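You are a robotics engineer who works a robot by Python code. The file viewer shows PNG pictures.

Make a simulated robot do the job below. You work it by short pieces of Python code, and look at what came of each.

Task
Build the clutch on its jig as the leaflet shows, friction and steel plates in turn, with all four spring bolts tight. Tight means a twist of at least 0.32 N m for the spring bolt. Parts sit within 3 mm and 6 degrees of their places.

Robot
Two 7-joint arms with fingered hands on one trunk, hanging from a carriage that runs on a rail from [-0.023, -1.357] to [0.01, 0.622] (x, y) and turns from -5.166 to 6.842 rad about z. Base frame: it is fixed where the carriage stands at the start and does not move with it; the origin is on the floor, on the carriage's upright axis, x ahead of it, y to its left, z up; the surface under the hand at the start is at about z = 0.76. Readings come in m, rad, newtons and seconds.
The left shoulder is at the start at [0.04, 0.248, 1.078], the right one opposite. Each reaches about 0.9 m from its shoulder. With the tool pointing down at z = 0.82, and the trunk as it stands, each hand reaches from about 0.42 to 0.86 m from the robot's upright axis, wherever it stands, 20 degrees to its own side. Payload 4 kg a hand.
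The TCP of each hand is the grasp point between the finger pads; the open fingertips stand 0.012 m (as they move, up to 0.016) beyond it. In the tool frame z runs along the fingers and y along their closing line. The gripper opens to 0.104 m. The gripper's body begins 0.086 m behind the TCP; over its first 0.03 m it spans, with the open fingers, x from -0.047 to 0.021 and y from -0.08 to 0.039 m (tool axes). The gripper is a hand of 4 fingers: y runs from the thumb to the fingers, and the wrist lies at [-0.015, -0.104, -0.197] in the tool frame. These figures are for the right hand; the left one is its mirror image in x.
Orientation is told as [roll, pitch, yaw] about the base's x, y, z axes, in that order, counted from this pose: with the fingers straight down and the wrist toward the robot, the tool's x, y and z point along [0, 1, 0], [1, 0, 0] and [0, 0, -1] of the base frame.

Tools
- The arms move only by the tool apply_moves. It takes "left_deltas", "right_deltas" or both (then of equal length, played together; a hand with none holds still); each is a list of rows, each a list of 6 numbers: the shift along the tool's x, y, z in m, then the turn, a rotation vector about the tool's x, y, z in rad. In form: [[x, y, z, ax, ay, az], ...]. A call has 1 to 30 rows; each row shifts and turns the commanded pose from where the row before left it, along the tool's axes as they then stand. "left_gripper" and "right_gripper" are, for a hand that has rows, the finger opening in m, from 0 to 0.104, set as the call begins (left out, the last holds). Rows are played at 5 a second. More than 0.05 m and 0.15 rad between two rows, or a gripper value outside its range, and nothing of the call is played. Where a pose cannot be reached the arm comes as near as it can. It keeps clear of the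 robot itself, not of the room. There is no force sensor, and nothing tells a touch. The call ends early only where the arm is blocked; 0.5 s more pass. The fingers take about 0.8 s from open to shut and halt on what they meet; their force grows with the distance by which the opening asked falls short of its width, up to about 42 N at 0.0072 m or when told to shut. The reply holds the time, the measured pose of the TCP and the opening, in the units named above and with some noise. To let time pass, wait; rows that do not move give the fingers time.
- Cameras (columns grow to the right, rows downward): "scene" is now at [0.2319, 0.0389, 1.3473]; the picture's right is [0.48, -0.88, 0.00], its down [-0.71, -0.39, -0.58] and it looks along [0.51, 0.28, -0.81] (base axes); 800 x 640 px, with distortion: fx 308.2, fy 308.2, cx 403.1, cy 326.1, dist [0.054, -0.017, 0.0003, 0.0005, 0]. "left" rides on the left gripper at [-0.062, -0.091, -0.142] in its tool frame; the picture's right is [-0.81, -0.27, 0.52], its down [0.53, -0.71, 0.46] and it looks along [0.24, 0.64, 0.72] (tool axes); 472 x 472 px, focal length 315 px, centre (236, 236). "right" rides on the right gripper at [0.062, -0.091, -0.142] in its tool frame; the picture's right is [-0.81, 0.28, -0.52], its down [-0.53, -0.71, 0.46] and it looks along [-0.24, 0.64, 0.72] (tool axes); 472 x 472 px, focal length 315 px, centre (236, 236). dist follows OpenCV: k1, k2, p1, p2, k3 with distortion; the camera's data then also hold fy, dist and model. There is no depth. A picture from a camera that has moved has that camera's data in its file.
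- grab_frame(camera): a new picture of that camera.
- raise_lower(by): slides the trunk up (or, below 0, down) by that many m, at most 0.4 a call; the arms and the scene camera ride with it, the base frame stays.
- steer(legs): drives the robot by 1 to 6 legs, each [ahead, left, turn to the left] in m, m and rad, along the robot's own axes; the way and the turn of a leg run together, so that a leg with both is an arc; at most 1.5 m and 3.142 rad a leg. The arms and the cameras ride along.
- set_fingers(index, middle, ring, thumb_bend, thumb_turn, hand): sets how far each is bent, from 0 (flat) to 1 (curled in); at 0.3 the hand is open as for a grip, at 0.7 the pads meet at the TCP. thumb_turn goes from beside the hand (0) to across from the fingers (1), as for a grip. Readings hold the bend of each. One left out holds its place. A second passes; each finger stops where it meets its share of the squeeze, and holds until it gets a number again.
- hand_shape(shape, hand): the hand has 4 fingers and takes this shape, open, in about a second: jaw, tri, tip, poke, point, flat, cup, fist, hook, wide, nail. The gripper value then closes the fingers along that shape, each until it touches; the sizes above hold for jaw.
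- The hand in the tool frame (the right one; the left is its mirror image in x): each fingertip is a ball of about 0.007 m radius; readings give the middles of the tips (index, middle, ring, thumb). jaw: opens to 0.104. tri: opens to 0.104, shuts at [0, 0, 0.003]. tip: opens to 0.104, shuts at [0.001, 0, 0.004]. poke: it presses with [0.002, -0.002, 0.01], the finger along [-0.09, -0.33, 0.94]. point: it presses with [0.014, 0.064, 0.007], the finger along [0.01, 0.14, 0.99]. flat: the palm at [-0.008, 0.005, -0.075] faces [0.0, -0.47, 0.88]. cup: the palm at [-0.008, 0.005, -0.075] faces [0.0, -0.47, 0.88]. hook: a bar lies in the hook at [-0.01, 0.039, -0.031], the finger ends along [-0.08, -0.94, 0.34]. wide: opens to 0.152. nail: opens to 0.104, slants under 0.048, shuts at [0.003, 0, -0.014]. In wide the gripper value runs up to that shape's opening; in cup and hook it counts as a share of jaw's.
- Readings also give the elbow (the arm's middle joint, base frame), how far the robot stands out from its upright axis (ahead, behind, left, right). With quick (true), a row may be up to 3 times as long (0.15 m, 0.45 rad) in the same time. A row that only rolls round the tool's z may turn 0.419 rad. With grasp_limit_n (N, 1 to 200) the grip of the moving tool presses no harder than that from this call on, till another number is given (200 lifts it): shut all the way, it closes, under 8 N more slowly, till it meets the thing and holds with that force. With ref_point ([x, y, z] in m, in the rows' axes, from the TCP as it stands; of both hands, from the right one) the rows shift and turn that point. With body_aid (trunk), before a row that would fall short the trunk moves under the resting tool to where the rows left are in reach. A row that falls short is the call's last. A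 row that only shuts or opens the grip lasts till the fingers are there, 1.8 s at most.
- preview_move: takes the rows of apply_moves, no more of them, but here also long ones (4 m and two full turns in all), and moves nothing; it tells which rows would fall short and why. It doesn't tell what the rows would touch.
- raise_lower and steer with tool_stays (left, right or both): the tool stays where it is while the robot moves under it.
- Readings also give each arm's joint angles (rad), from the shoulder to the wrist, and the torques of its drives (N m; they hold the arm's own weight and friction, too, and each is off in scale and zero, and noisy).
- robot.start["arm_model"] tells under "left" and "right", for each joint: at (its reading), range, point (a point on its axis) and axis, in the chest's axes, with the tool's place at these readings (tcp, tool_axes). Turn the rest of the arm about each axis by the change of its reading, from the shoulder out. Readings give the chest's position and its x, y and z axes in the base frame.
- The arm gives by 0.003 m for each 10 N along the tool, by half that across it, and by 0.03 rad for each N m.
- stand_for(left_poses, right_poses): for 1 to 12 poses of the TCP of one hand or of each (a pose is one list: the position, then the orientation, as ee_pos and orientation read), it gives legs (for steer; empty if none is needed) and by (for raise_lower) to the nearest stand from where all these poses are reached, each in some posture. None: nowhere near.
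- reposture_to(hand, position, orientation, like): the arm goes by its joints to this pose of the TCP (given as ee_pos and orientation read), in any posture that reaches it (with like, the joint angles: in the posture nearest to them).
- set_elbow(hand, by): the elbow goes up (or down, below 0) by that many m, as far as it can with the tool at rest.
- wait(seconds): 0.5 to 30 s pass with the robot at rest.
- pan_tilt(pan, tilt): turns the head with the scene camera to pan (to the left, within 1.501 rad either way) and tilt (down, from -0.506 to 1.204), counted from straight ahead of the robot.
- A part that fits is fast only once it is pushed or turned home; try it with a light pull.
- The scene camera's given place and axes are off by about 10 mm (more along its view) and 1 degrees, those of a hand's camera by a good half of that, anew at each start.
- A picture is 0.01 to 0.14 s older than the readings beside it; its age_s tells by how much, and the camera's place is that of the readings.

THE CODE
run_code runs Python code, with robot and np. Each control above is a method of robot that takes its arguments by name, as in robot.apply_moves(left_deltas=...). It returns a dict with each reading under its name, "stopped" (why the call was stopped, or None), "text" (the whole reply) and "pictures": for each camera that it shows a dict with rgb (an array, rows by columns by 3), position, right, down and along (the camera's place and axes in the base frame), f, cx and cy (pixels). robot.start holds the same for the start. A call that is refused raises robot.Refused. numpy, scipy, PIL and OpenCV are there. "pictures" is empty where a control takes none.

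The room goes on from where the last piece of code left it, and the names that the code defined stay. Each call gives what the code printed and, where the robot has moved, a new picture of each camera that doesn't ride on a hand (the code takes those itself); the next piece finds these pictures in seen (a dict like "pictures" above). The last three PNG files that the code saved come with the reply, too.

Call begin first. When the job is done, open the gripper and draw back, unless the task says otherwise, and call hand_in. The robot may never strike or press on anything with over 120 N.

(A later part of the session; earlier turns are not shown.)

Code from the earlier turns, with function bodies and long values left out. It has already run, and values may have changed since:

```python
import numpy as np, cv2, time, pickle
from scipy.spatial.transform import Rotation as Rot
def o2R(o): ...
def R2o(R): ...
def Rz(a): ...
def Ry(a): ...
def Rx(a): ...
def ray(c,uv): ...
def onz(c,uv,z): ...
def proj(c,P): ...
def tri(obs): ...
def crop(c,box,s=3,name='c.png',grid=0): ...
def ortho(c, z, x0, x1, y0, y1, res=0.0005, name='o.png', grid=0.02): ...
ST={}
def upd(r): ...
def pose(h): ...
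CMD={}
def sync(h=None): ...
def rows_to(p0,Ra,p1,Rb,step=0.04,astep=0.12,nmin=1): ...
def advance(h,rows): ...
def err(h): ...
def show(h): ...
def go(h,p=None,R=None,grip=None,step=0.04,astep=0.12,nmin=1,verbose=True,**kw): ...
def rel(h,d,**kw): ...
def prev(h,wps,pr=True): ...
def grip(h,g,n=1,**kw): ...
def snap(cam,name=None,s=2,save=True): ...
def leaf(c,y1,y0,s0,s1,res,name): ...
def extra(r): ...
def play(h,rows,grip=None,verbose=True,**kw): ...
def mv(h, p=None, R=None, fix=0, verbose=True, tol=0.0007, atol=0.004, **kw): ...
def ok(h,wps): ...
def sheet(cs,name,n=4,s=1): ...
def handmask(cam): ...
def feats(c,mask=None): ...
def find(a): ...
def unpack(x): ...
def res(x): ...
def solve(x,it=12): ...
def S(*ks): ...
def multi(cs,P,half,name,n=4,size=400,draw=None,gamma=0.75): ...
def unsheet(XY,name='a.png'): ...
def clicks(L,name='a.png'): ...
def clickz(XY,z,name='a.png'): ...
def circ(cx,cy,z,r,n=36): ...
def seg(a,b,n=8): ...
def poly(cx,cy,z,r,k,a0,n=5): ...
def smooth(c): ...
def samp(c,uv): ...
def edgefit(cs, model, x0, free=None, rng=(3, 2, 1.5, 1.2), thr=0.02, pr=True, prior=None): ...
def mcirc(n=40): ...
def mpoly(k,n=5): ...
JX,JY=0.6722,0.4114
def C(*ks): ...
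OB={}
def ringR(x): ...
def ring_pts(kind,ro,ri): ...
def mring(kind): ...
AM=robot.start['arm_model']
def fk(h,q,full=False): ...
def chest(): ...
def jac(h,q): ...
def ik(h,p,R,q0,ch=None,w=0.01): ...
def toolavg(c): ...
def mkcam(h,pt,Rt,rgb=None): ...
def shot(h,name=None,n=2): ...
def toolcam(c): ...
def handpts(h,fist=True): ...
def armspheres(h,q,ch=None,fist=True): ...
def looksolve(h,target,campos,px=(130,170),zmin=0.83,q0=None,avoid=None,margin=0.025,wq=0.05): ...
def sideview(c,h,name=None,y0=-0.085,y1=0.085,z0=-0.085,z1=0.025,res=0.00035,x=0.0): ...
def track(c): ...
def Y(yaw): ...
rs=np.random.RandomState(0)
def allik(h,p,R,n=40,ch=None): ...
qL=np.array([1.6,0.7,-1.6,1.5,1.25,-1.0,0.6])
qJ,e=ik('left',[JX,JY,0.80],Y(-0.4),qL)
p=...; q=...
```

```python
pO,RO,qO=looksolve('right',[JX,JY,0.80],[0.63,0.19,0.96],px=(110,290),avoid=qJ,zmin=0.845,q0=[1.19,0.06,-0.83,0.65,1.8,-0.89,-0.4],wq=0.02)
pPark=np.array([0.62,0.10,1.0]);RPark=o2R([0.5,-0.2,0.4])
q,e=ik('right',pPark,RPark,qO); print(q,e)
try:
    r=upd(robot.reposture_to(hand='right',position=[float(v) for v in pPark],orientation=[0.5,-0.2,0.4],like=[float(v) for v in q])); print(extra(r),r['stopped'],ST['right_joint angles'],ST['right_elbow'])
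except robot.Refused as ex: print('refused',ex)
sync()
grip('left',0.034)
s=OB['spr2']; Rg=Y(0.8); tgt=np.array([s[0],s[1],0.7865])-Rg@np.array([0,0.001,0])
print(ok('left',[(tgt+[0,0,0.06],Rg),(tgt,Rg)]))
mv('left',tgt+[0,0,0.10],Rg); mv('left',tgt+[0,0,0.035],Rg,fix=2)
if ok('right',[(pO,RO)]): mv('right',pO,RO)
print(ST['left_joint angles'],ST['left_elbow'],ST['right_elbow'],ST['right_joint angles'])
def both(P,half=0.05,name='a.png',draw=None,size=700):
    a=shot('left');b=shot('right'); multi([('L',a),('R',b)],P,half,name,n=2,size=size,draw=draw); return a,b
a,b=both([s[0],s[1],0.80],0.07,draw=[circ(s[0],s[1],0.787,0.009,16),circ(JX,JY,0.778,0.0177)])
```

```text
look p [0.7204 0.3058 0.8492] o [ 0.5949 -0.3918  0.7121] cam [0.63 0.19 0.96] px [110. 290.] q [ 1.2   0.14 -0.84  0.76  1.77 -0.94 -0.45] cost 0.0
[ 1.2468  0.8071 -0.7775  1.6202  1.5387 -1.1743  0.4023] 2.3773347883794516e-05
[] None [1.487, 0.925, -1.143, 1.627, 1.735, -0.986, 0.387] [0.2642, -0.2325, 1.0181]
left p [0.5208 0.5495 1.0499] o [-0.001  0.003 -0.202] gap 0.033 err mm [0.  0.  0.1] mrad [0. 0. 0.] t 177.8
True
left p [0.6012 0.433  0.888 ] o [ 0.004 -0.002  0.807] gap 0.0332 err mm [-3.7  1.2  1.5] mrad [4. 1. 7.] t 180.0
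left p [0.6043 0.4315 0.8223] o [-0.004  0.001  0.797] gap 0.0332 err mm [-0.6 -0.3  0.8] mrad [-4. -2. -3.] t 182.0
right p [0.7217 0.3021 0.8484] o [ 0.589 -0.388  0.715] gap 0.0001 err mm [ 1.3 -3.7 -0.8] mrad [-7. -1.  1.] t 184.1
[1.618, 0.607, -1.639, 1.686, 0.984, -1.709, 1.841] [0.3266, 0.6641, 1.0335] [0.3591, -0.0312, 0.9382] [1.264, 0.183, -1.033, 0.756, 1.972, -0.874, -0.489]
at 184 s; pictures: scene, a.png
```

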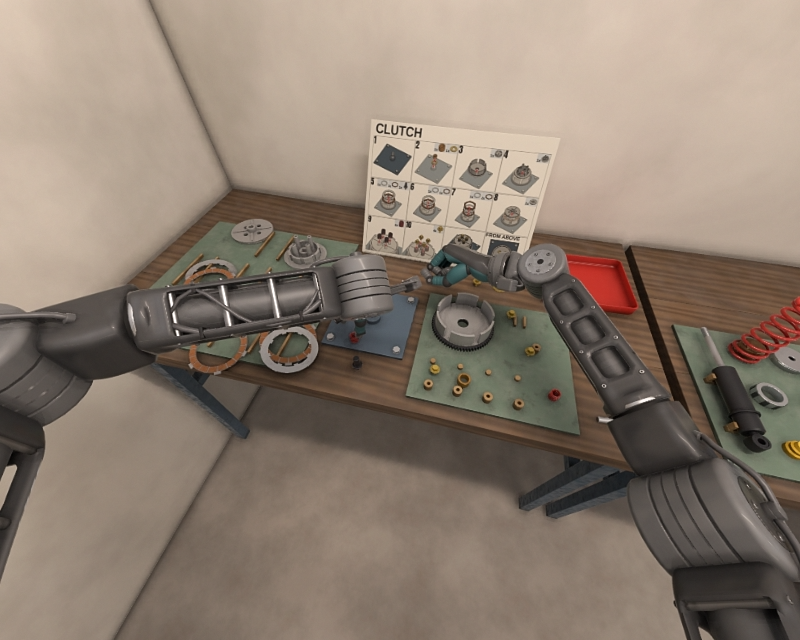

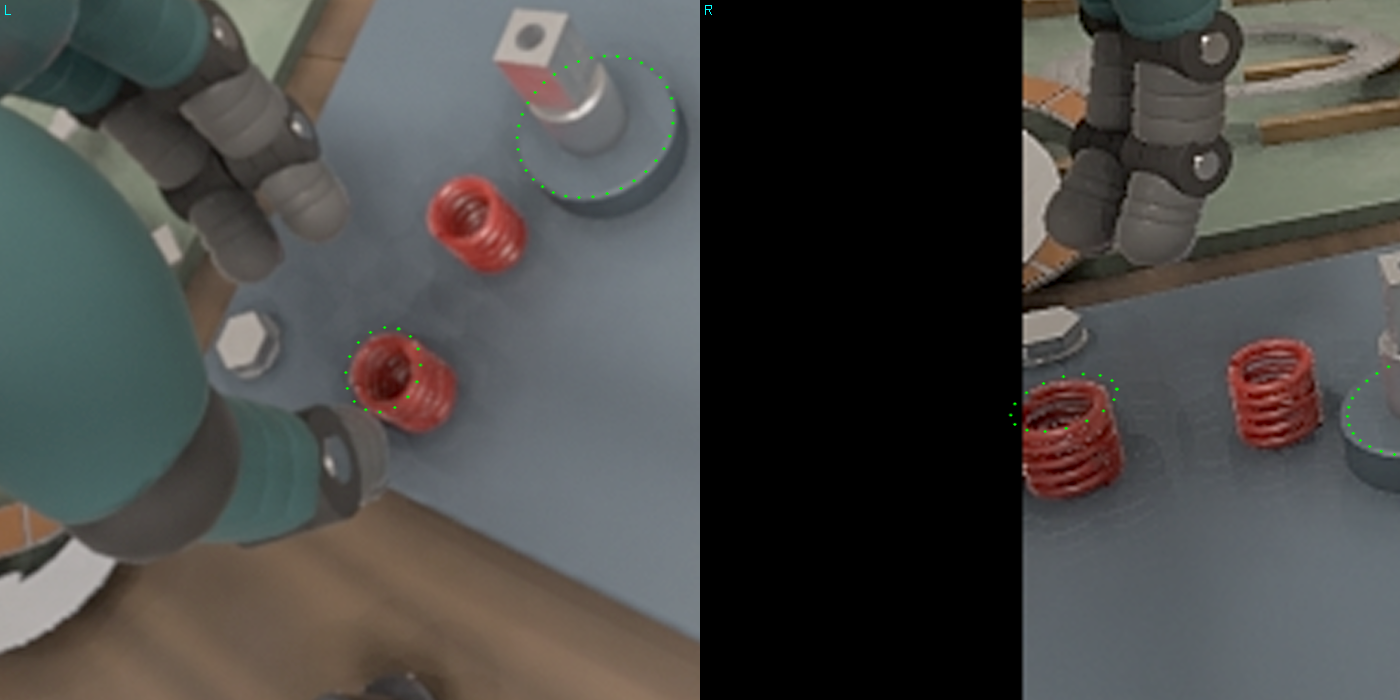

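```python
go('left',tgt+[0,0,0.01],step=0.015); mv('left',tgt,fix=1,step=0.005)
a0=shot('left')
grip('left',0.0,grasp_limit_n=8); print(ST['left_fingertips'])
a1=shot('left')
rel('left',[0,0,0.05],step=0.01); print(ST['left_fingertips'])
a2=shot('left'); b=shot('right')
multi([('0',toolcam(a0)),('1',toolcam(a1)),('2',toolcam(a2))],[0,0,0.004],0.035,'a.png',size=520)
multi([('R',b)],pose('left')[0]+[0.02,0,0],0.06,'b.png',size=600)
```

```text
left p [0.6063 0.4329 0.7952] o [-0.004  0.002  0.796] gap 0.0332 err mm [ 1.4  1.1 -1.3] mrad [-4. -1. -4.] t 185.0
left p [0.6043 0.4329 0.7875] o [-0.002  0.     0.8  ] gap 0.0332 err mm [-0.6  1.1  1. ] mrad [-1. -1.  0.] t 186.3
left p [0.6044 0.4325 0.7874] o [-0.004  0.     0.8  ] gap 0.0087 err mm [-0.5  0.7  0.9] mrad [-3. -3.  0.] t 188.2
[[-0.0094, 0.0086, 0.0044], [0.0086, 0.0114, 0.0045], [0.025, -0.0076, -0.0611], [0.0003, -0.0134, 0.0028]]
left p [0.6049 0.4299 0.8373] o [-0.006  0.003  0.796] gap 0.0086 err mm [ 0.  -1.9  0.8] mrad [-6. -2. -4.] t 189.7
[[-0.0094, 0.0086, 0.0044], [0.0086, 0.0114, 0.0045], [0.0256, -0.0053, -0.066], [0.0003, -0.0134, 0.0028]]
at 190 s; pictures: scene, a.png, b.png
```

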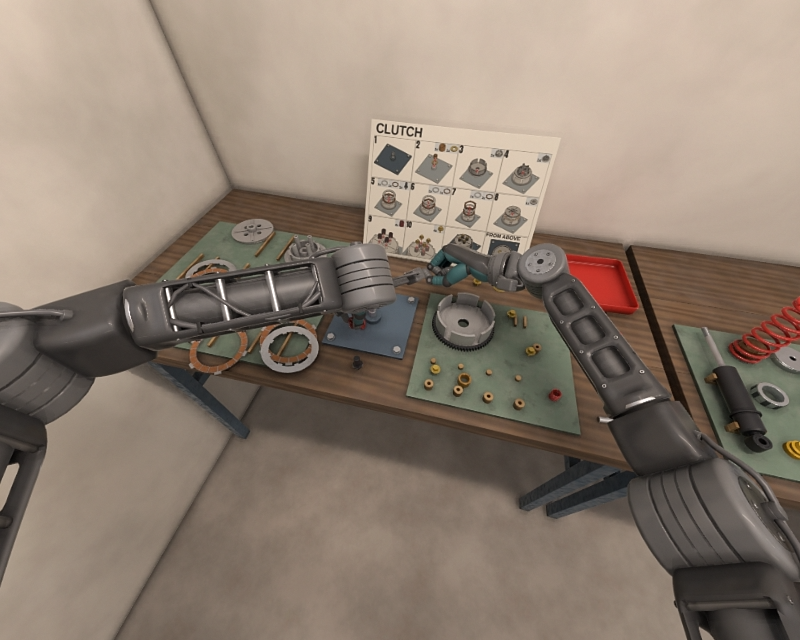

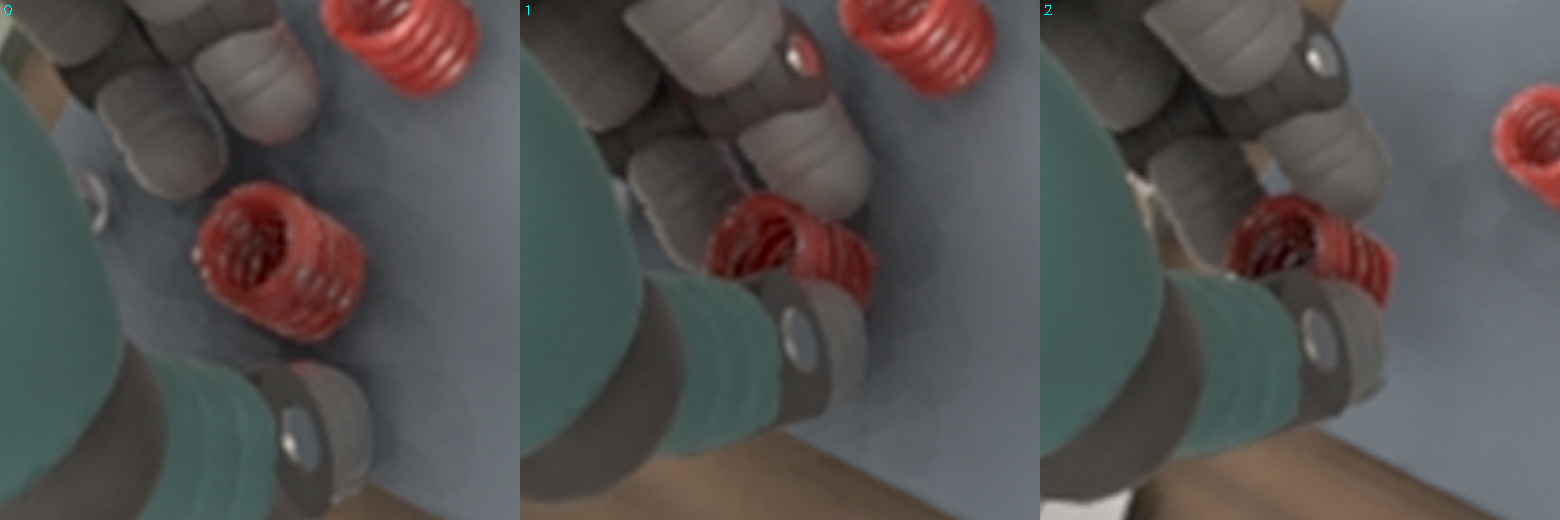

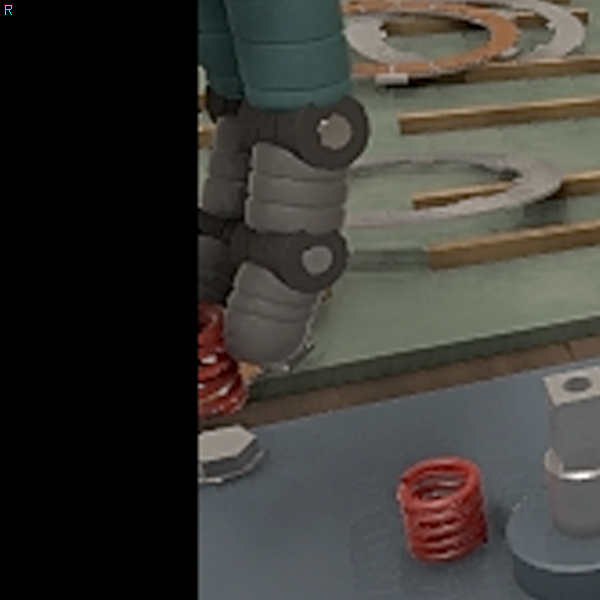

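```python
mv('left',[0.66,0.41,0.865],Y(-0.3))
a=shot('left');b=shot('right')
multi([('L',a),('R',b)],pose('left')[0],0.03,'a.png',size=700); print(ST['left_fingertips'])
sideview(b,'left','b.png',-0.04,0.04,-0.04,0.03,0.00012);
```

```text
left p [0.6611 0.4118 0.8651] o [ 0.005 -0.004 -0.3  ] gap 0.0093 err mm [1.1 1.8 0.1] mrad [ 4. -5.  0.] t 192.2
[[-0.0078, 0.0091, 0.0036], [0.009, 0.0126, 0.0042], [0.0251, -0.0037, -0.0661], [0.0004, -0.0132, 0.0024]]
at 192 s; pictures: scene, a.png, b.png
```

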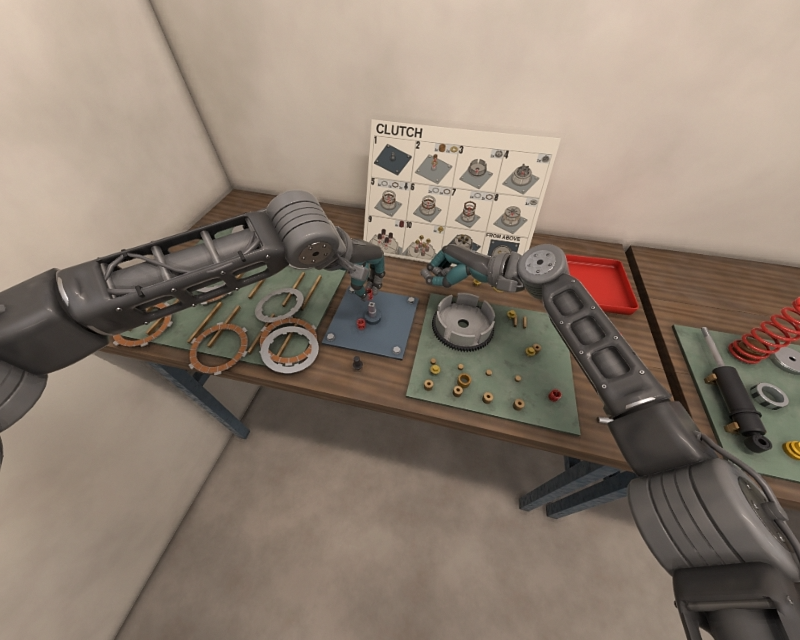

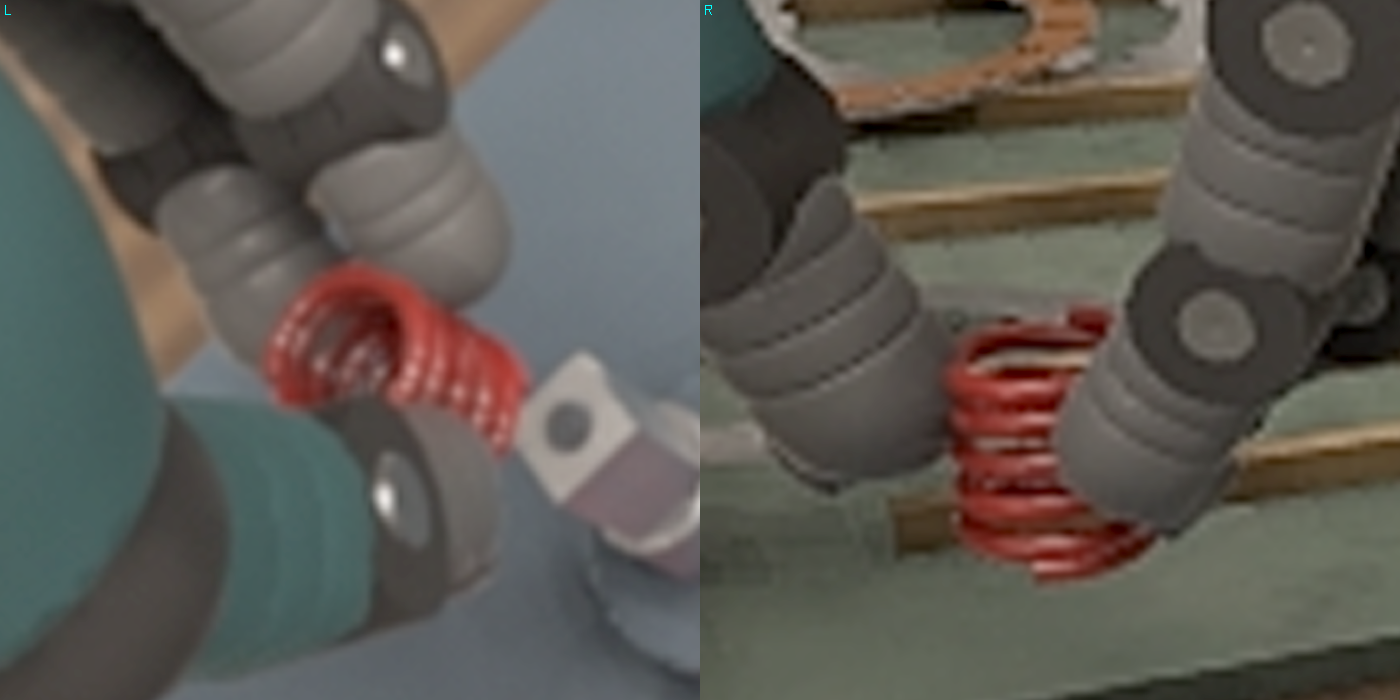

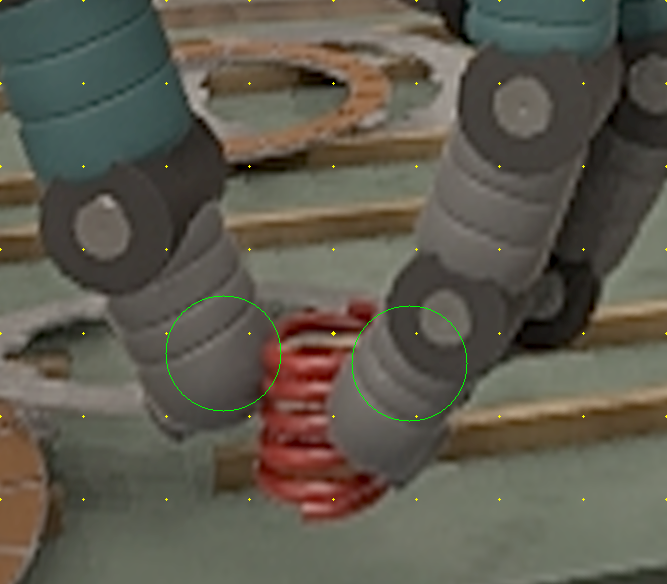

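```python
P1=np.array([0.545,0.33])
mv('left',[*P1,0.85],Y(-0.3)); mv('left',[*P1,0.795],fix=1,step=0.015); go('left',[*P1,0.7795],step=0.004)
a0=shot('left'); grip('left',0.034); a1=shot('left'); rel('left',[0,0,0.06],step=0.012); a2=shot('left')
multi([('0',a0),('1',a1),('2',a2)],[*P1,0.772],0.035,'a.png',size=500,draw=[circ(*P1,0.779,0.009,16)])
s=OB['spr1']; Rg=Y(0.95); tgt=np.array([s[0],s[1],0.7875])
mv('left',[0.60,0.40,0.87],Y(0.3)); mv('left',tgt+[0,0,0.07],Rg); mv('left',tgt+[0,0,0.025],Rg,fix=2)
a,b=both([s[0],s[1],0.795],0.05,'b.png',draw=[circ(s[0],s[1],0.787,0.009,16),circ(JX,JY,0.778,0.0177)])
```

```text
left p [0.544  0.3309 0.8509] o [-0.002  0.001 -0.295] gap 0.0087 err mm [-1.   0.9  0.9] mrad [-2.  2.  5.] t 193.4
left p [0.5457 0.3306 0.7956] o [ 0.004 -0.002 -0.298] gap 0.0086 err mm [0.7 0.6 0.6] mrad [ 3. -3.  2.] t 195.4
left p [0.5458 0.3286 0.7809] o [ 0.004 -0.002 -0.298] gap 0.0081 err mm [ 0.8 -1.4  1.4] mrad [ 3. -3.  2.] t 196.6
left p [0.5458 0.3287 0.781 ] o [ 0.004 -0.002 -0.298] gap 0.0344 err mm [ 0.8 -1.3  1.5] mrad [ 3. -3.  2.] t 197.8
left p [0.5444 0.3255 0.8397] o [ 0.004 -0.002 -0.298] gap 0.0343 err mm [-0.6 -4.5  0.2] mrad [ 3. -3.  2.] t 199.2
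left p [0.6015 0.4043 0.8716] o [-0.007  0.008  0.304] gap 0.0343 err mm [1.5 4.3 1.6] mrad [-9.  6.  4.] t 200.6
left p [0.6432 0.4291 0.8537] o [ 0.003 -0.003  0.943] gap 0.0343 err mm [-0.7 -0.7 -3.8] mrad [ 4.  1. -7.] t 202.2
left p [0.6435 0.4277 0.8127] o [-0.004  0.003  0.952] gap 0.0343 err mm [-0.4 -2.1  0.2] mrad [-5. -2.  2.] t 203.9
at 204 s; pictures: scene, a.png, b.png
```

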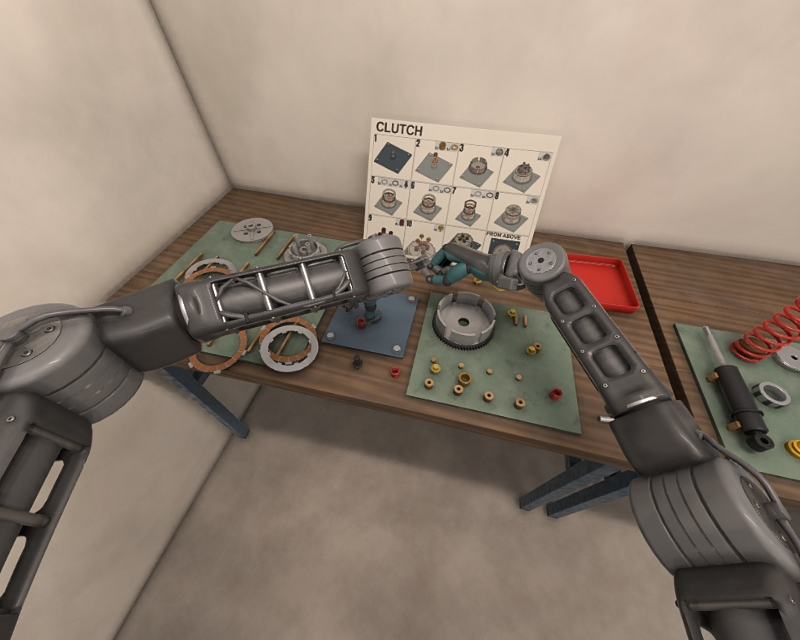

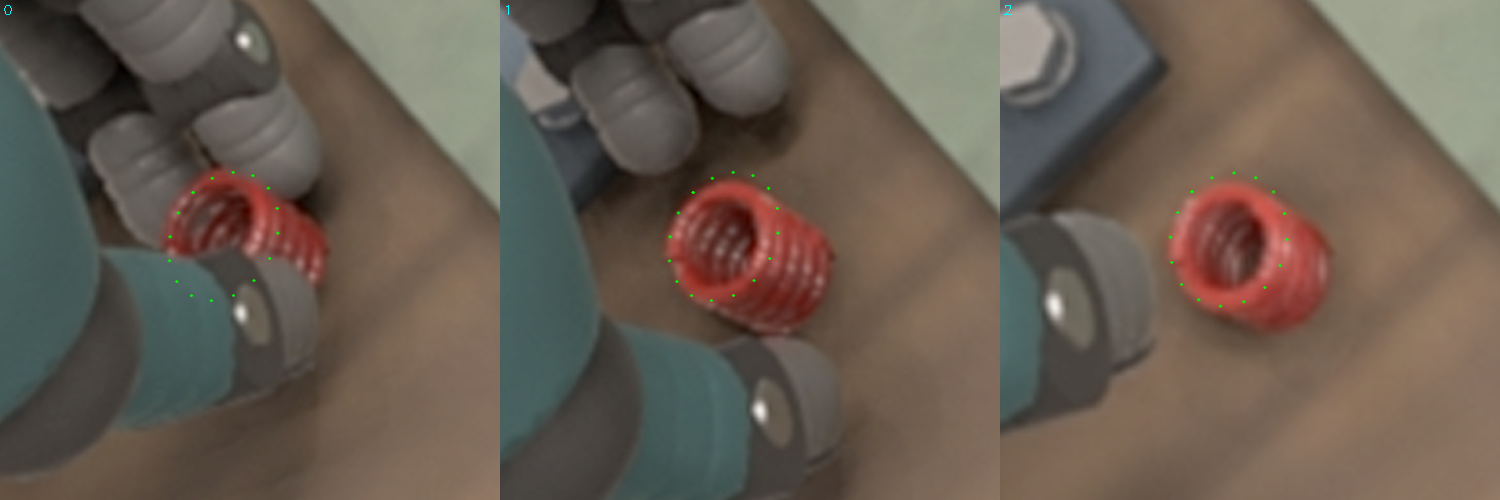

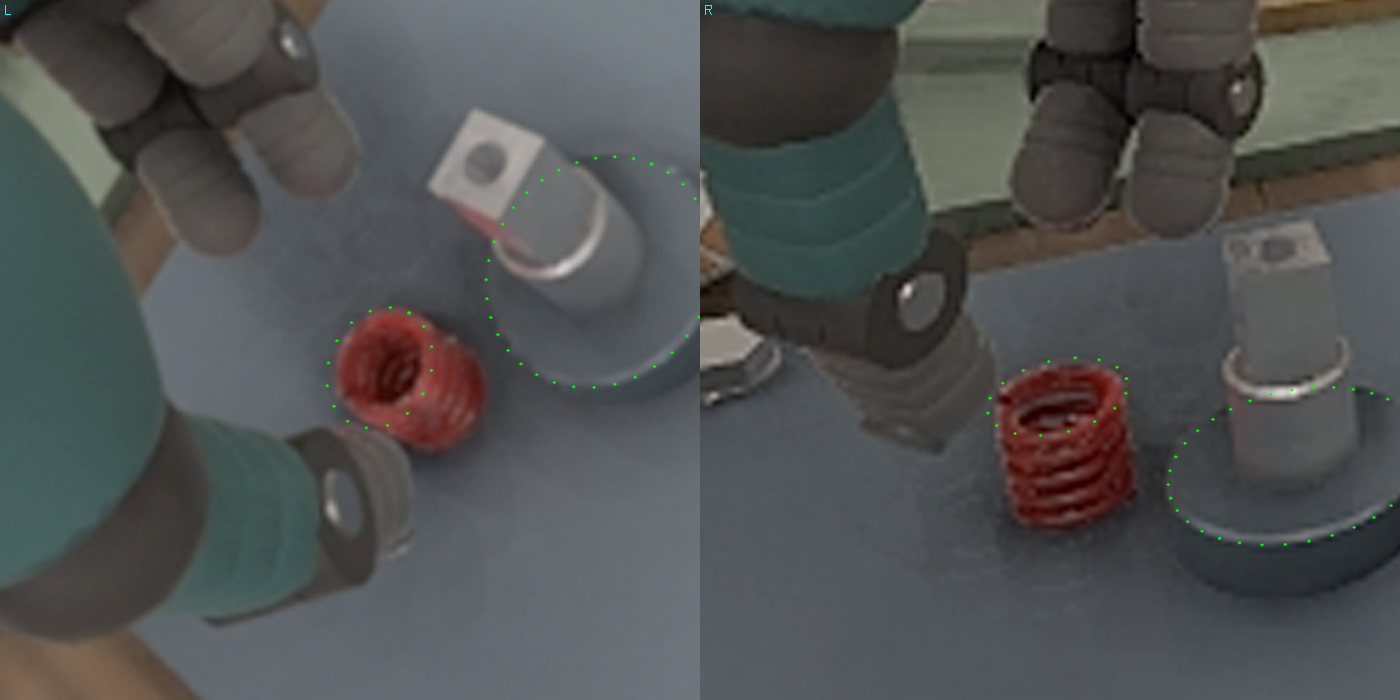

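```python
mv('left',tgt+[0,0,0.010],step=0.008); mv('left',tgt,fix=1,step=0.005)
grip('left',0.0,grasp_limit_n=8); print(ST['left_fingertips']); zg=pose('left')[0][2]-0.768
rel('left',[-0.003,0.002,0.07],step=0.012)
a2=shot('left')
P2=np.array([0.785,0.475])
print(ok('left',[([0.70,0.47,0.87],Y(0.2)),([*P2,0.85],Y(0.0)),([*P2,0.78],Y(0.0))]))
mv('left',[0.70,0.47,0.87],Y(0.2)); mv('left',[*P2,0.85],Y(0.0)); mv('left',[*P2,0.795],fix=1,step=0.015)
a0=shot('left')
multi([('0',toolcam(a2)),('1',toolcam(a0))],[0,0,0.004],0.035,'a.png',size=500)
```

```text
left p [0.6445 0.4307 0.7986] o [ 0.002 -0.004  0.952] gap 0.0343 err mm [0.6 0.9 1.1] mrad [ 4. -1.  2.] t 204.8
left p [0.6427 0.4291 0.7878] o [0.003 0.    0.951] gap 0.0343 err mm [-1.2 -0.7  0.3] mrad [2. 2. 1.] t 206.2
left p [0.6427 0.4292 0.7879] o [0.001 0.    0.951] gap 0.0103 err mm [-1.2 -0.6  0.4] mrad [1. 1. 1.] t 208.1
[[-0.0088, 0.0087, 0.004], [0.0091, 0.0098, 0.0047], [0.0248, -0.0074, -0.0611], [0.0002, -0.0141, 0.0023]]
left p [0.6401 0.431  0.8572] o [0.001 0.    0.951] gap 0.0096 err mm [-0.8 -0.8 -0.3] mrad [1. 1. 1.] t 209.8
True
left p [0.7011 0.4716 0.8702] o [-0.002  0.     0.204] gap 0.0101 err mm [1.1 1.6 0.2] mrad [-2. -0.  4.] t 211.8
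left p [0.7836 0.4738 0.8483] o [ 0.002  0.001 -0.002] gap 0.0102 err mm [-1.4 -1.2 -1.7] mrad [ 2.  1. -2.] t 213.6
left p [0.7851 0.474  0.7961] o [-0.004 -0.001 -0.001] gap 0.0102 err mm [ 0.1 -1.   1.1] mrad [-4. -1. -1.] t 216.2
at 216 s; pictures: scene, a.png
```

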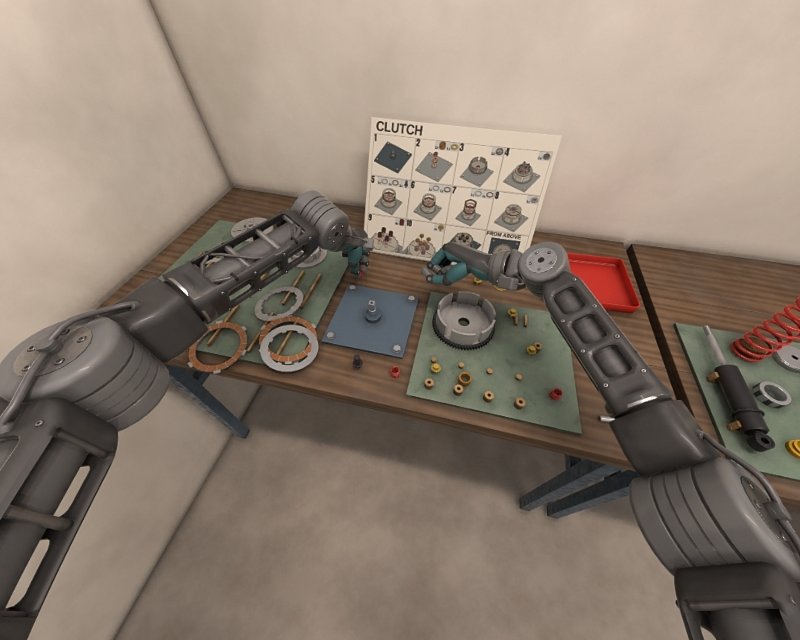

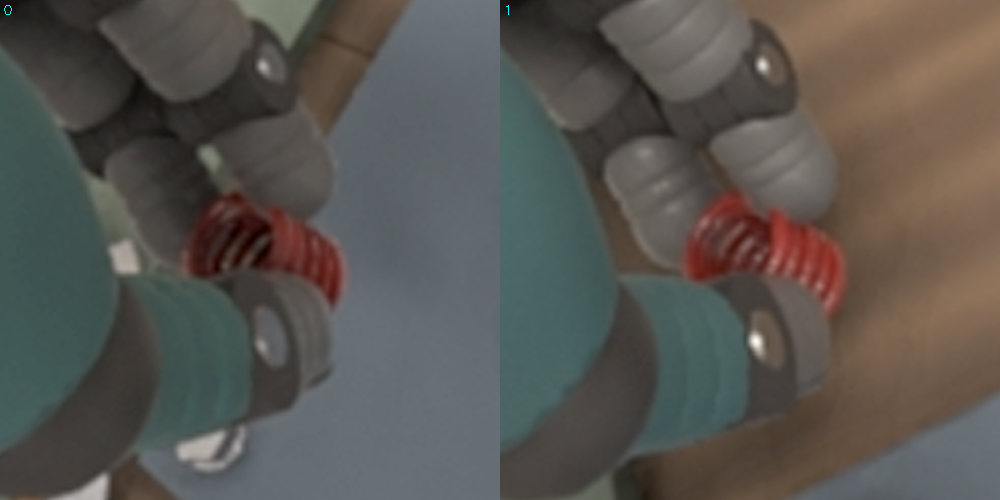

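```python
go('left',[*P2,0.760+zg-0.0005],step=0.004); grip('left',0.034); rel('left',[0,0,0.07],step=0.012); a2=shot('left')
multi([('2',a2)],[*P2,0.772],0.035,'b.png',size=400,draw=[circ(*P2,0.779,0.0082,16)])
mv('left',[0.62,0.50,0.96],Y(-0.4)); mv('right',pPark,RPark)
multi(S(1,2,3,7,11,12,13,17),[0.86,0.11,0.77],0.08,'a.png')
def chest_at(y0,th,z=None): return np.array([0.002+0.0167*y0,y0,ST['chest position'][2] if z is None else z]),Rz(th)
for th in (-0.6,-0.8,-1.0):
  for y0 in (0.0,0.1,0.2,0.3):
    ch=chest_at(y0,th); q,e=ik('left',[0.845,0.133,0.755],Y(-1.45),qL,ch); print(th,y0,np.round(q,2),round(e,3),np.round(ch[0]+ch[1]@fk('left',q,True)[3][3],2))
```

```text
left p [0.7863 0.4746 0.7799] o [-0.004 -0.001 -0.001] gap 0.0101 err mm [ 1.3 -0.4  0.5] mrad [-4. -1. -1.] t 217.2
left p [0.7863 0.4745 0.7803] o [-0.004 -0.001 -0.001] gap 0.0355 err mm [ 1.3 -0.5  0.9] mrad [-4. -1. -1.] t 218.4
left p [0.7859 0.4754 0.8514] o [-0.004 -0.001 -0.001] gap 0.0359 err mm [0.9 0.4 2. ] mrad [-4. -1. -1.] t 220.1
left p [0.6183 0.4985 0.9612] o [-0.003 -0.001 -0.398] gap 0.0359 err mm [-1.7 -1.5  1.2] mrad [-3.  0.  2.] t 221.6
right p [0.6184 0.1021 1.0031] o [ 0.505 -0.203  0.4  ] gap 0.0001 err mm [-1.6  2.1  3.1] mrad [ 6. -1.  1.] t 223.4
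-0.6 0.0 [ 1.35  0.83 -1.08  0.32  1.86 -1.43 -1.45] 0.0 [0.5  0.23 0.98]
-0.6 0.1 [ 1.36  0.72 -1.11  0.4   1.83 -1.33 -1.29] 0.0 [0.5  0.3  0.97]
-0.6 0.2 [ 1.42  0.47 -1.08  0.18  1.74 -1.26 -1.27] 0.027 [0.5  0.31 0.98]
-0.6 0.3 [ 1.43  0.33 -1.06  0.18  1.67 -1.12 -1.15] 0.117 [0.48 0.37 0.98]
-0.8 0.0 [ 1.23  1.34 -1.3   0.77  2.19 -1.28 -1.35] 0.0 [0.5  0.29 0.99]
-0.8 0.1 [ 1.23  1.22 -1.24  0.86  2.06 -1.2  -1.16] 0.0 [0.51 0.35 0.98]
-0.8 0.2 [ 1.27  1.02 -1.19  0.79  1.92 -1.17 -1.03] 0.0 [0.53 0.39 0.97]
-0.8 0.3 [ 1.35  0.73 -1.16  0.51  1.8  -1.17 -1.02] 0.0 [0.53 0.4  0.97]
-1.0 0.0 [ 1.77  1.7  -1.93  0.92  2.29 -1.25 -1.38] 0.0 [0.5  0.28 1.  ]
-1.0 0.1 [ 1.54  1.59 -1.74  1.04  2.28 -1.11 -1.21] 0.0 [0.52 0.36 1.01]
-1.0 0.2 [ 1.34  1.43 -1.49  1.04  2.17 -1.04 -1.04] 0.0 [0.54 0.41 1.  ]
-1.0 0.3 [ 1.26  1.2  -1.28  0.91  1.98 -1.06 -0.9 ] 0.0 [0.56 0.44 0.98]
at 223 s; pictures: scene, b.png, a.png
```

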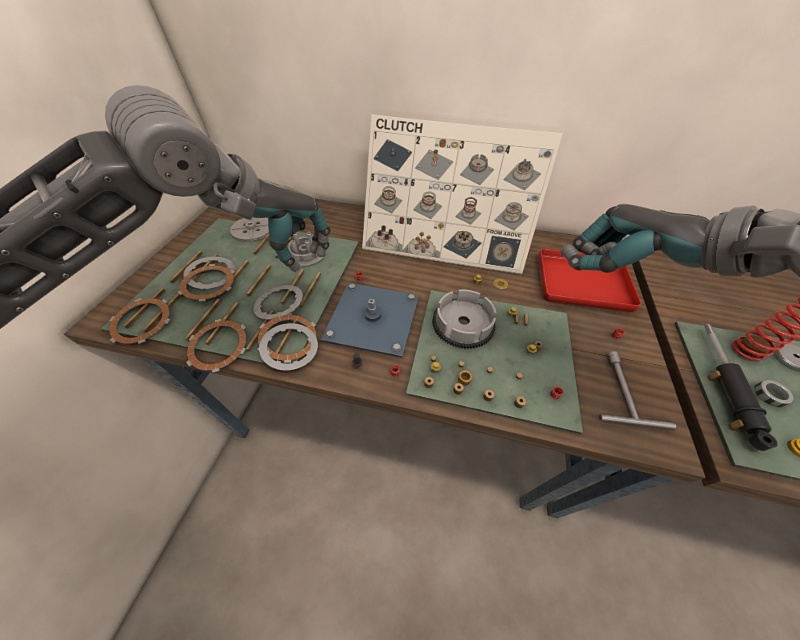

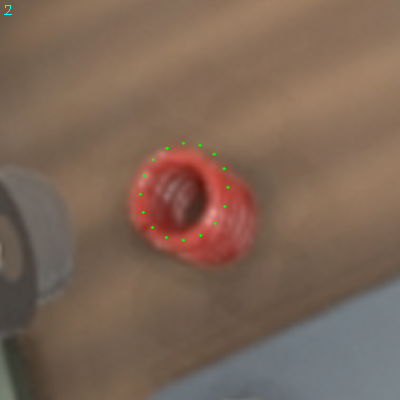

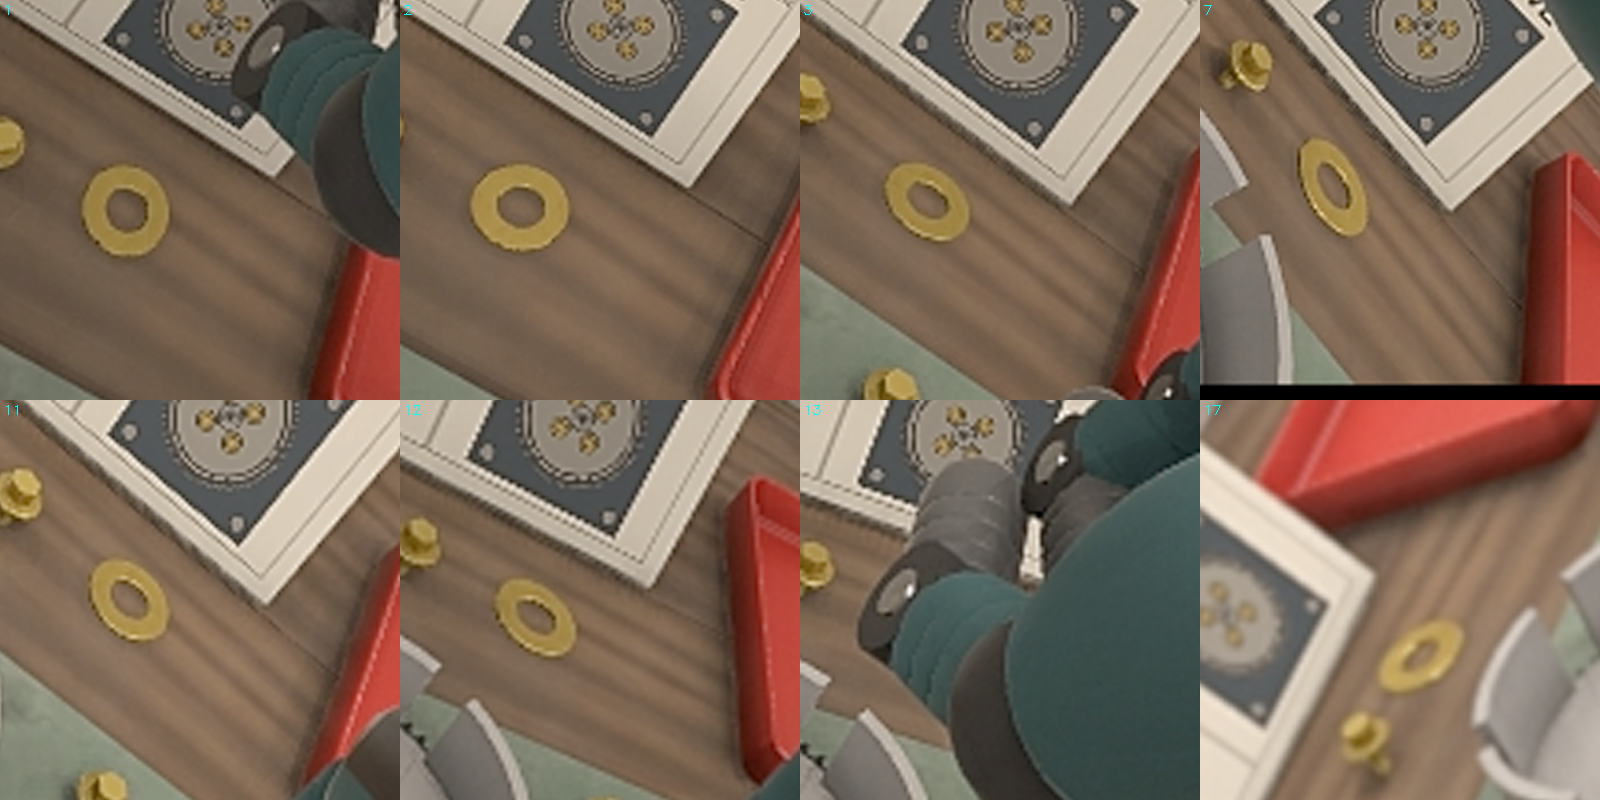

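```python
OB['spr1']=np.array([0.7845,0.4755,0.779]);OB['spr2']=np.array([0.5445,0.330,0.779])
clicks([(277,177),(690,187),(1071,205),(1452,210),(267,603),(651,588),(1375,573)])
clicks([(1570,153),(756,478)])
def stand(y0,th):
    x,y,h=ST['robot x, y, heading']; y=ST['chest position'][1]; Rc=chest()[1]; h=np.arctan2(Rc[1,0],Rc[0,0])
    d=np.array([0.0167*(y0-y),y0-y,0]); legs=[]
    if abs(y0-y)>0.005:
        l=Rz(-h)@d; legs.append([float(l[0]),float(l[1]),0.])
    if abs(th-h)>0.01: legs.append([0.,0.,float(th-h)])
    if legs:
        r=upd(robot.steer(legs=legs)); print(extra(r),r['stopped'],ST['chest position'],ST['robot x, y, heading'],ST['left_ee_pos'],ST['right_ee_pos'])
    sync()
mv('left',[0.60,0.66,0.97],Y(-0.2)); mv('right',[0.58,0.10,1.03])
stand(0.2,-0.9)
upd(robot.pan_tilt(pan=0.9,tilt=0.85))
print(ST['left_joint angles'])
```

```text
[0.889  0.0822 0.7654] res 0.7
[0.9976 0.0246 0.7682] res 0.4
left p [0.6036 0.6595 0.9704] o [ 0.005 -0.003 -0.203] gap 0.0359 err mm [ 3.6 -0.5  0.4] mrad [ 4. -4. -3.] t 224.8
right p [0.5785 0.1003 1.029 ] o [ 0.503 -0.203  0.398] gap 0.0001 err mm [-1.5  0.3 -1. ] mrad [ 4. -2. -1.] t 225.6
[] None [0.0045, 0.1996, 1.0191] [0.0042, 0.199, -0.908] [0.6927, -0.0253, 0.9693] [0.2335, -0.3476, 1.0275]
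[1.592, 1.178, -1.199, 1.574, 1.456, -1.328, 0.182]
at 230 s; pictures: scene
```

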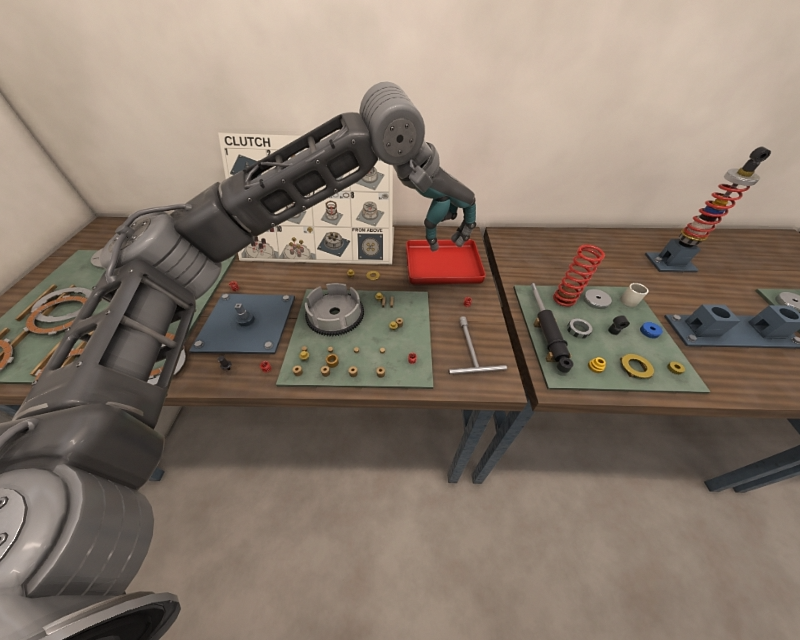

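```python
lib6=r'''
def Y(yaw): return o2R([0,0,yaw])
def cpts(x,n=40): return mcirc(n)(np.array(x,float),None)
def refine(c,models,sig=0.0007,rng=(3,2,1.5,1.2),pr=False):
    Pm=np.vstack([m[0] for m in models]);T=np.vstack([m[1] for m in models])
    x=edgefit([c],lambda x,c:(Pm+x,T),[0,0,0],rng=rng,pr=pr,prior=[sig*2]*3)
    o=mkcam(c['cam'],c['tool'][0]-x,c['tool'][1],c['rgb'])
    for k in ('mask','tips','q'):
        if k in c: o[k]=c[k]
    return o
def servo(h,p,R,models,tol=0.0005,n=4,gain=0.9,verbose=True):
    p=np.array(p,float)
    for i in range(n+1):
        c=refine(shot(h),models); e=p-c['tool'][0]; er=Rot.from_matrix(R@c['tool'][1].T).as_rotvec()
        if verbose: print('  servo err mm',np.round(-e*1000,1),'mrad',np.round(-er*1000))
        if (np.linalg.norm(e[:2])<tol and abs(e[2])<1.5*tol and np.linalg.norm(er)<0.008) or i==n: break
        CMD[h]=(c['tool'][0].copy(),c['tool'][1].copy())
        go(h,c['tool'][0]+e*gain,R if np.linalg.norm(er)>0.006 else c['tool'][1],verbose=False,step=0.005)
    CMD[h]=(c['tool'][0].copy(),c['tool'][1].copy())
    return c
def both(P,half=0.05,name='a.png',draw=None,size=700):
    a=shot('left');b=shot('right'); multi([('L',a),('R',b)],P,half,name,n=2,size=size,draw=draw); return a,b
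'''
open('lib6.py','w').write(lib6); exec(lib6)
W=[]
for p,yaw in (([0.66,-0.03,0.93],-1.1),([0.60,0.0,0.90],-0.7),([0.70,0.0,0.90],-1.5)):
    if ok('left',[(p,Y(yaw))]): mv('left',p,Y(yaw)); W.append(shot('left'))
sheet(W,'a.png',n=3,s=1.3)
bD=OB['boltD']; Rg=Y(-1.1); tgt=np.array([bD[0],bD[1],0.7772])-Rg@np.array([0,0.0012,0])
print(ok('left',[([0.78,0.17,0.88],Rg),(tgt+[0,0,0.04],Rg),(tgt,Rg)]))
mv('left',[0.78,0.17,0.88],Rg); mv('left',tgt+[0,0,0.06],Rg); mv('left',tgt+[0,0,0.028],Rg,step=0.012)
mods=[cpts(bD),cpts(OB['washer']),cpts([*OB['washer'][:3],0.0088])]
c=servo('left',tgt+[0,0,0.025],Rg,mods)
multi([('L',c)],[0.84,0.17,0.775],0.06,'b.png',size=700,draw=[m[0] for m in mods])
```

```text
left p [ 0.6571 -0.0302  0.9305] o [ 0.     0.004 -1.099] gap 0.0359 err mm [-2.9 -0.2  0.5] mrad [4. 2. 1.] t 231.3
left p [0.602  0.     0.8964] o [-0.003 -0.006 -0.7  ] gap 0.0359 err mm [ 2.   0.  -3.6] mrad [-6. -3. -0.] t 232.5
left p [ 0.7016 -0.0019  0.9026] o [-0.001  0.003 -1.501] gap 0.0359 err mm [ 1.6 -1.9  2.6] mrad [ 3.  1. -1.] t 234.8
True
left p [0.7797 0.1722 0.881 ] o [-0.004 -0.005 -1.101] gap 0.0359 err mm [-0.3  2.2  1. ] mrad [-6.  1. -1.] t 236.4
left p [0.8364 0.1915 0.8364] o [-0.001  0.006 -1.102] gap 0.0359 err mm [-0.2 -0.3 -0.8] mrad [ 5.  4. -2.] t 237.3
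left p [0.8379 0.1921 0.8046] o [ 0.002  0.006 -1.101] gap 0.0359 err mm [ 1.3  0.3 -0.6] mrad [ 6.  1. -1.] t 238.2
  servo err mm [0.2 1.  2.7] mrad [ 6.  1. -2.]
  servo err mm [0.  0.1 1.8] mrad [-3. -9.  7.]
  servo err mm [-0.5  0.3 -0.1] mrad [-2.  1. -0.]
  servo err mm [-0.6 -0.5 -0.1] mrad [-2.  2. -1.]
  servo err mm [-1.   0.1 -0.1] mrad [-2.  1. -1.]
at 242 s; pictures: scene, a.png, b.png
```

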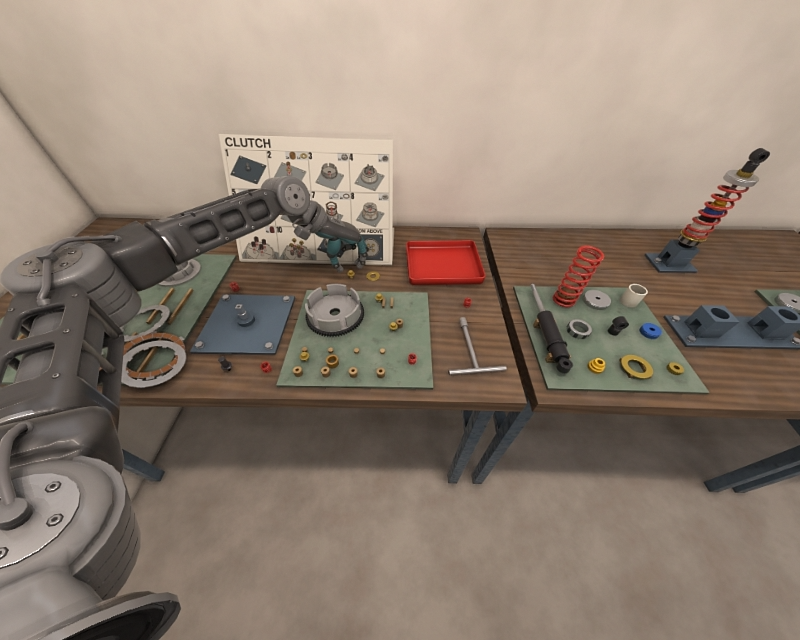

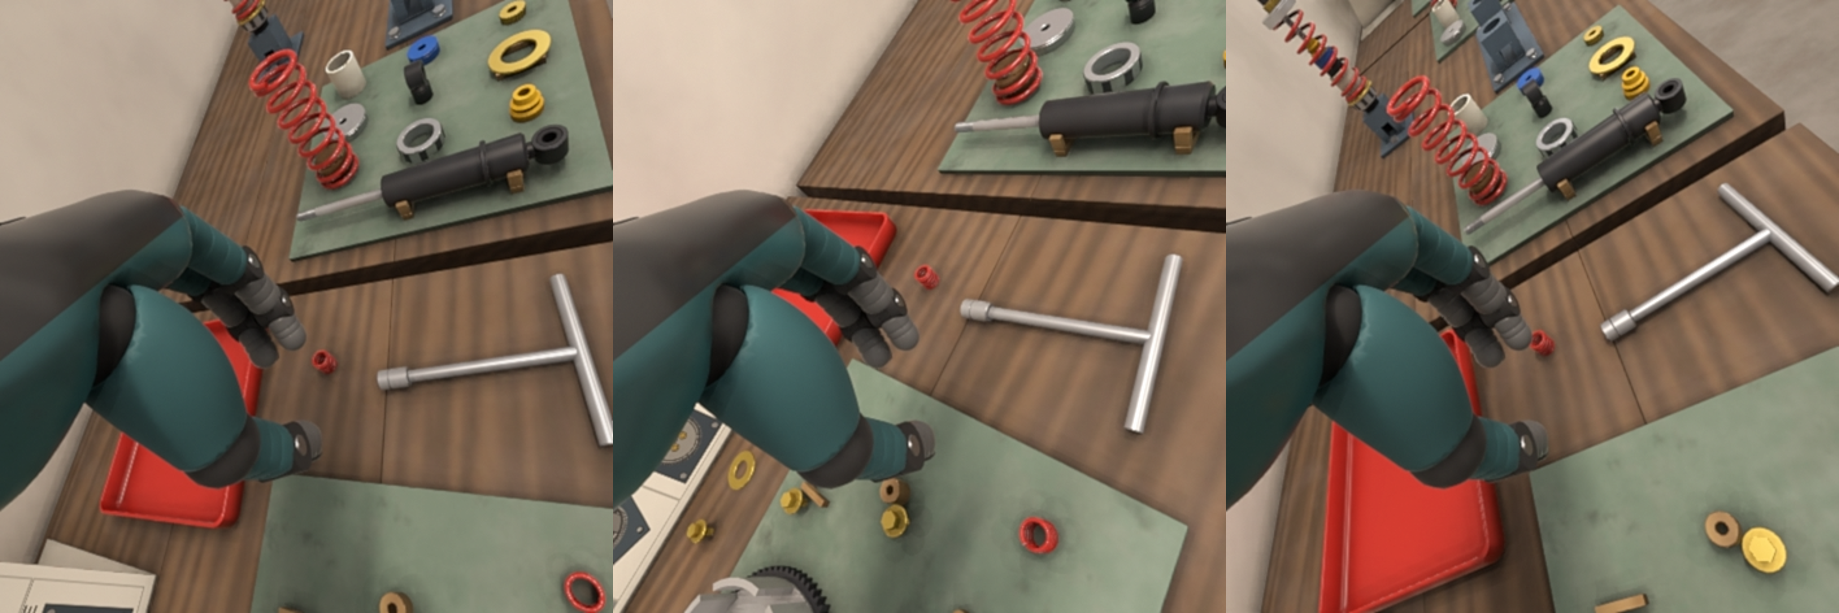

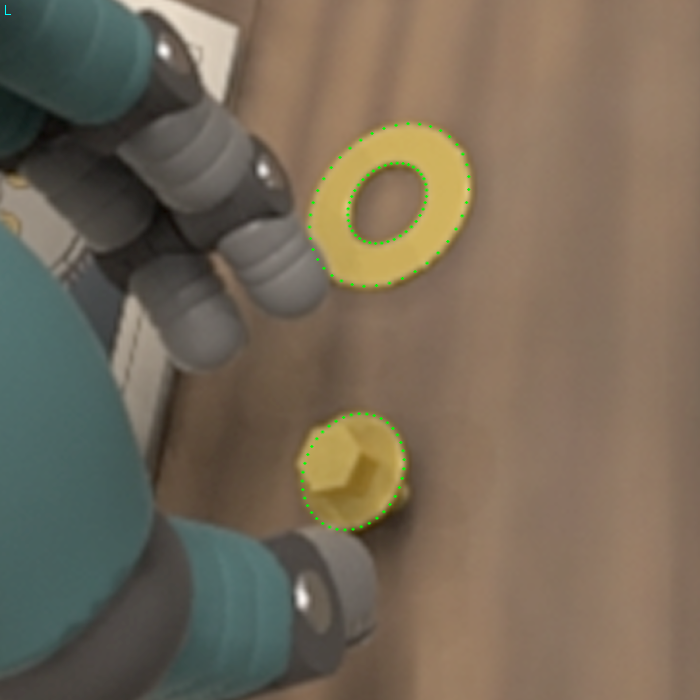

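```python
go('left',tgt,step=0.005)
a0=servo('left',tgt,Rg,mods,n=3)
grip('left',0.0,grasp_limit_n=5); print(ST['left_fingertips'])
a1=shot('left')
multi([('0',a0),('1',a1)],[bD[0],bD[1],0.775],0.03,'a.png',size=600,draw=[mods[0][0]])
```

```text
left p [0.8394 0.192  0.7767] o [-0.003 -0.001 -1.101] gap 0.0359 err mm [ 2.8  0.2 -0.5] mrad [-1.  2. -0.] t 243.0
  servo err mm [ 2.4  0.1 -0.3] mrad [-2.  1. -1.]
  servo err mm [-0.1  0.3 -0.3] mrad [-2. -0. -0.]
left p [0.8357 0.1909 0.7777] o [-0.003 -0.001 -1.101] gap 0.0075 err mm [-0.9 -1.2  0.8] mrad [-1.  3. -1.] t 245.0
[[-0.0098, 0.0072, 0.0037], [0.008, 0.0064, 0.004], [0.025, -0.0069, -0.0553], [-0.0003, -0.0175, 0.0037]]
at 245 s; pictures: scene, a.png
```

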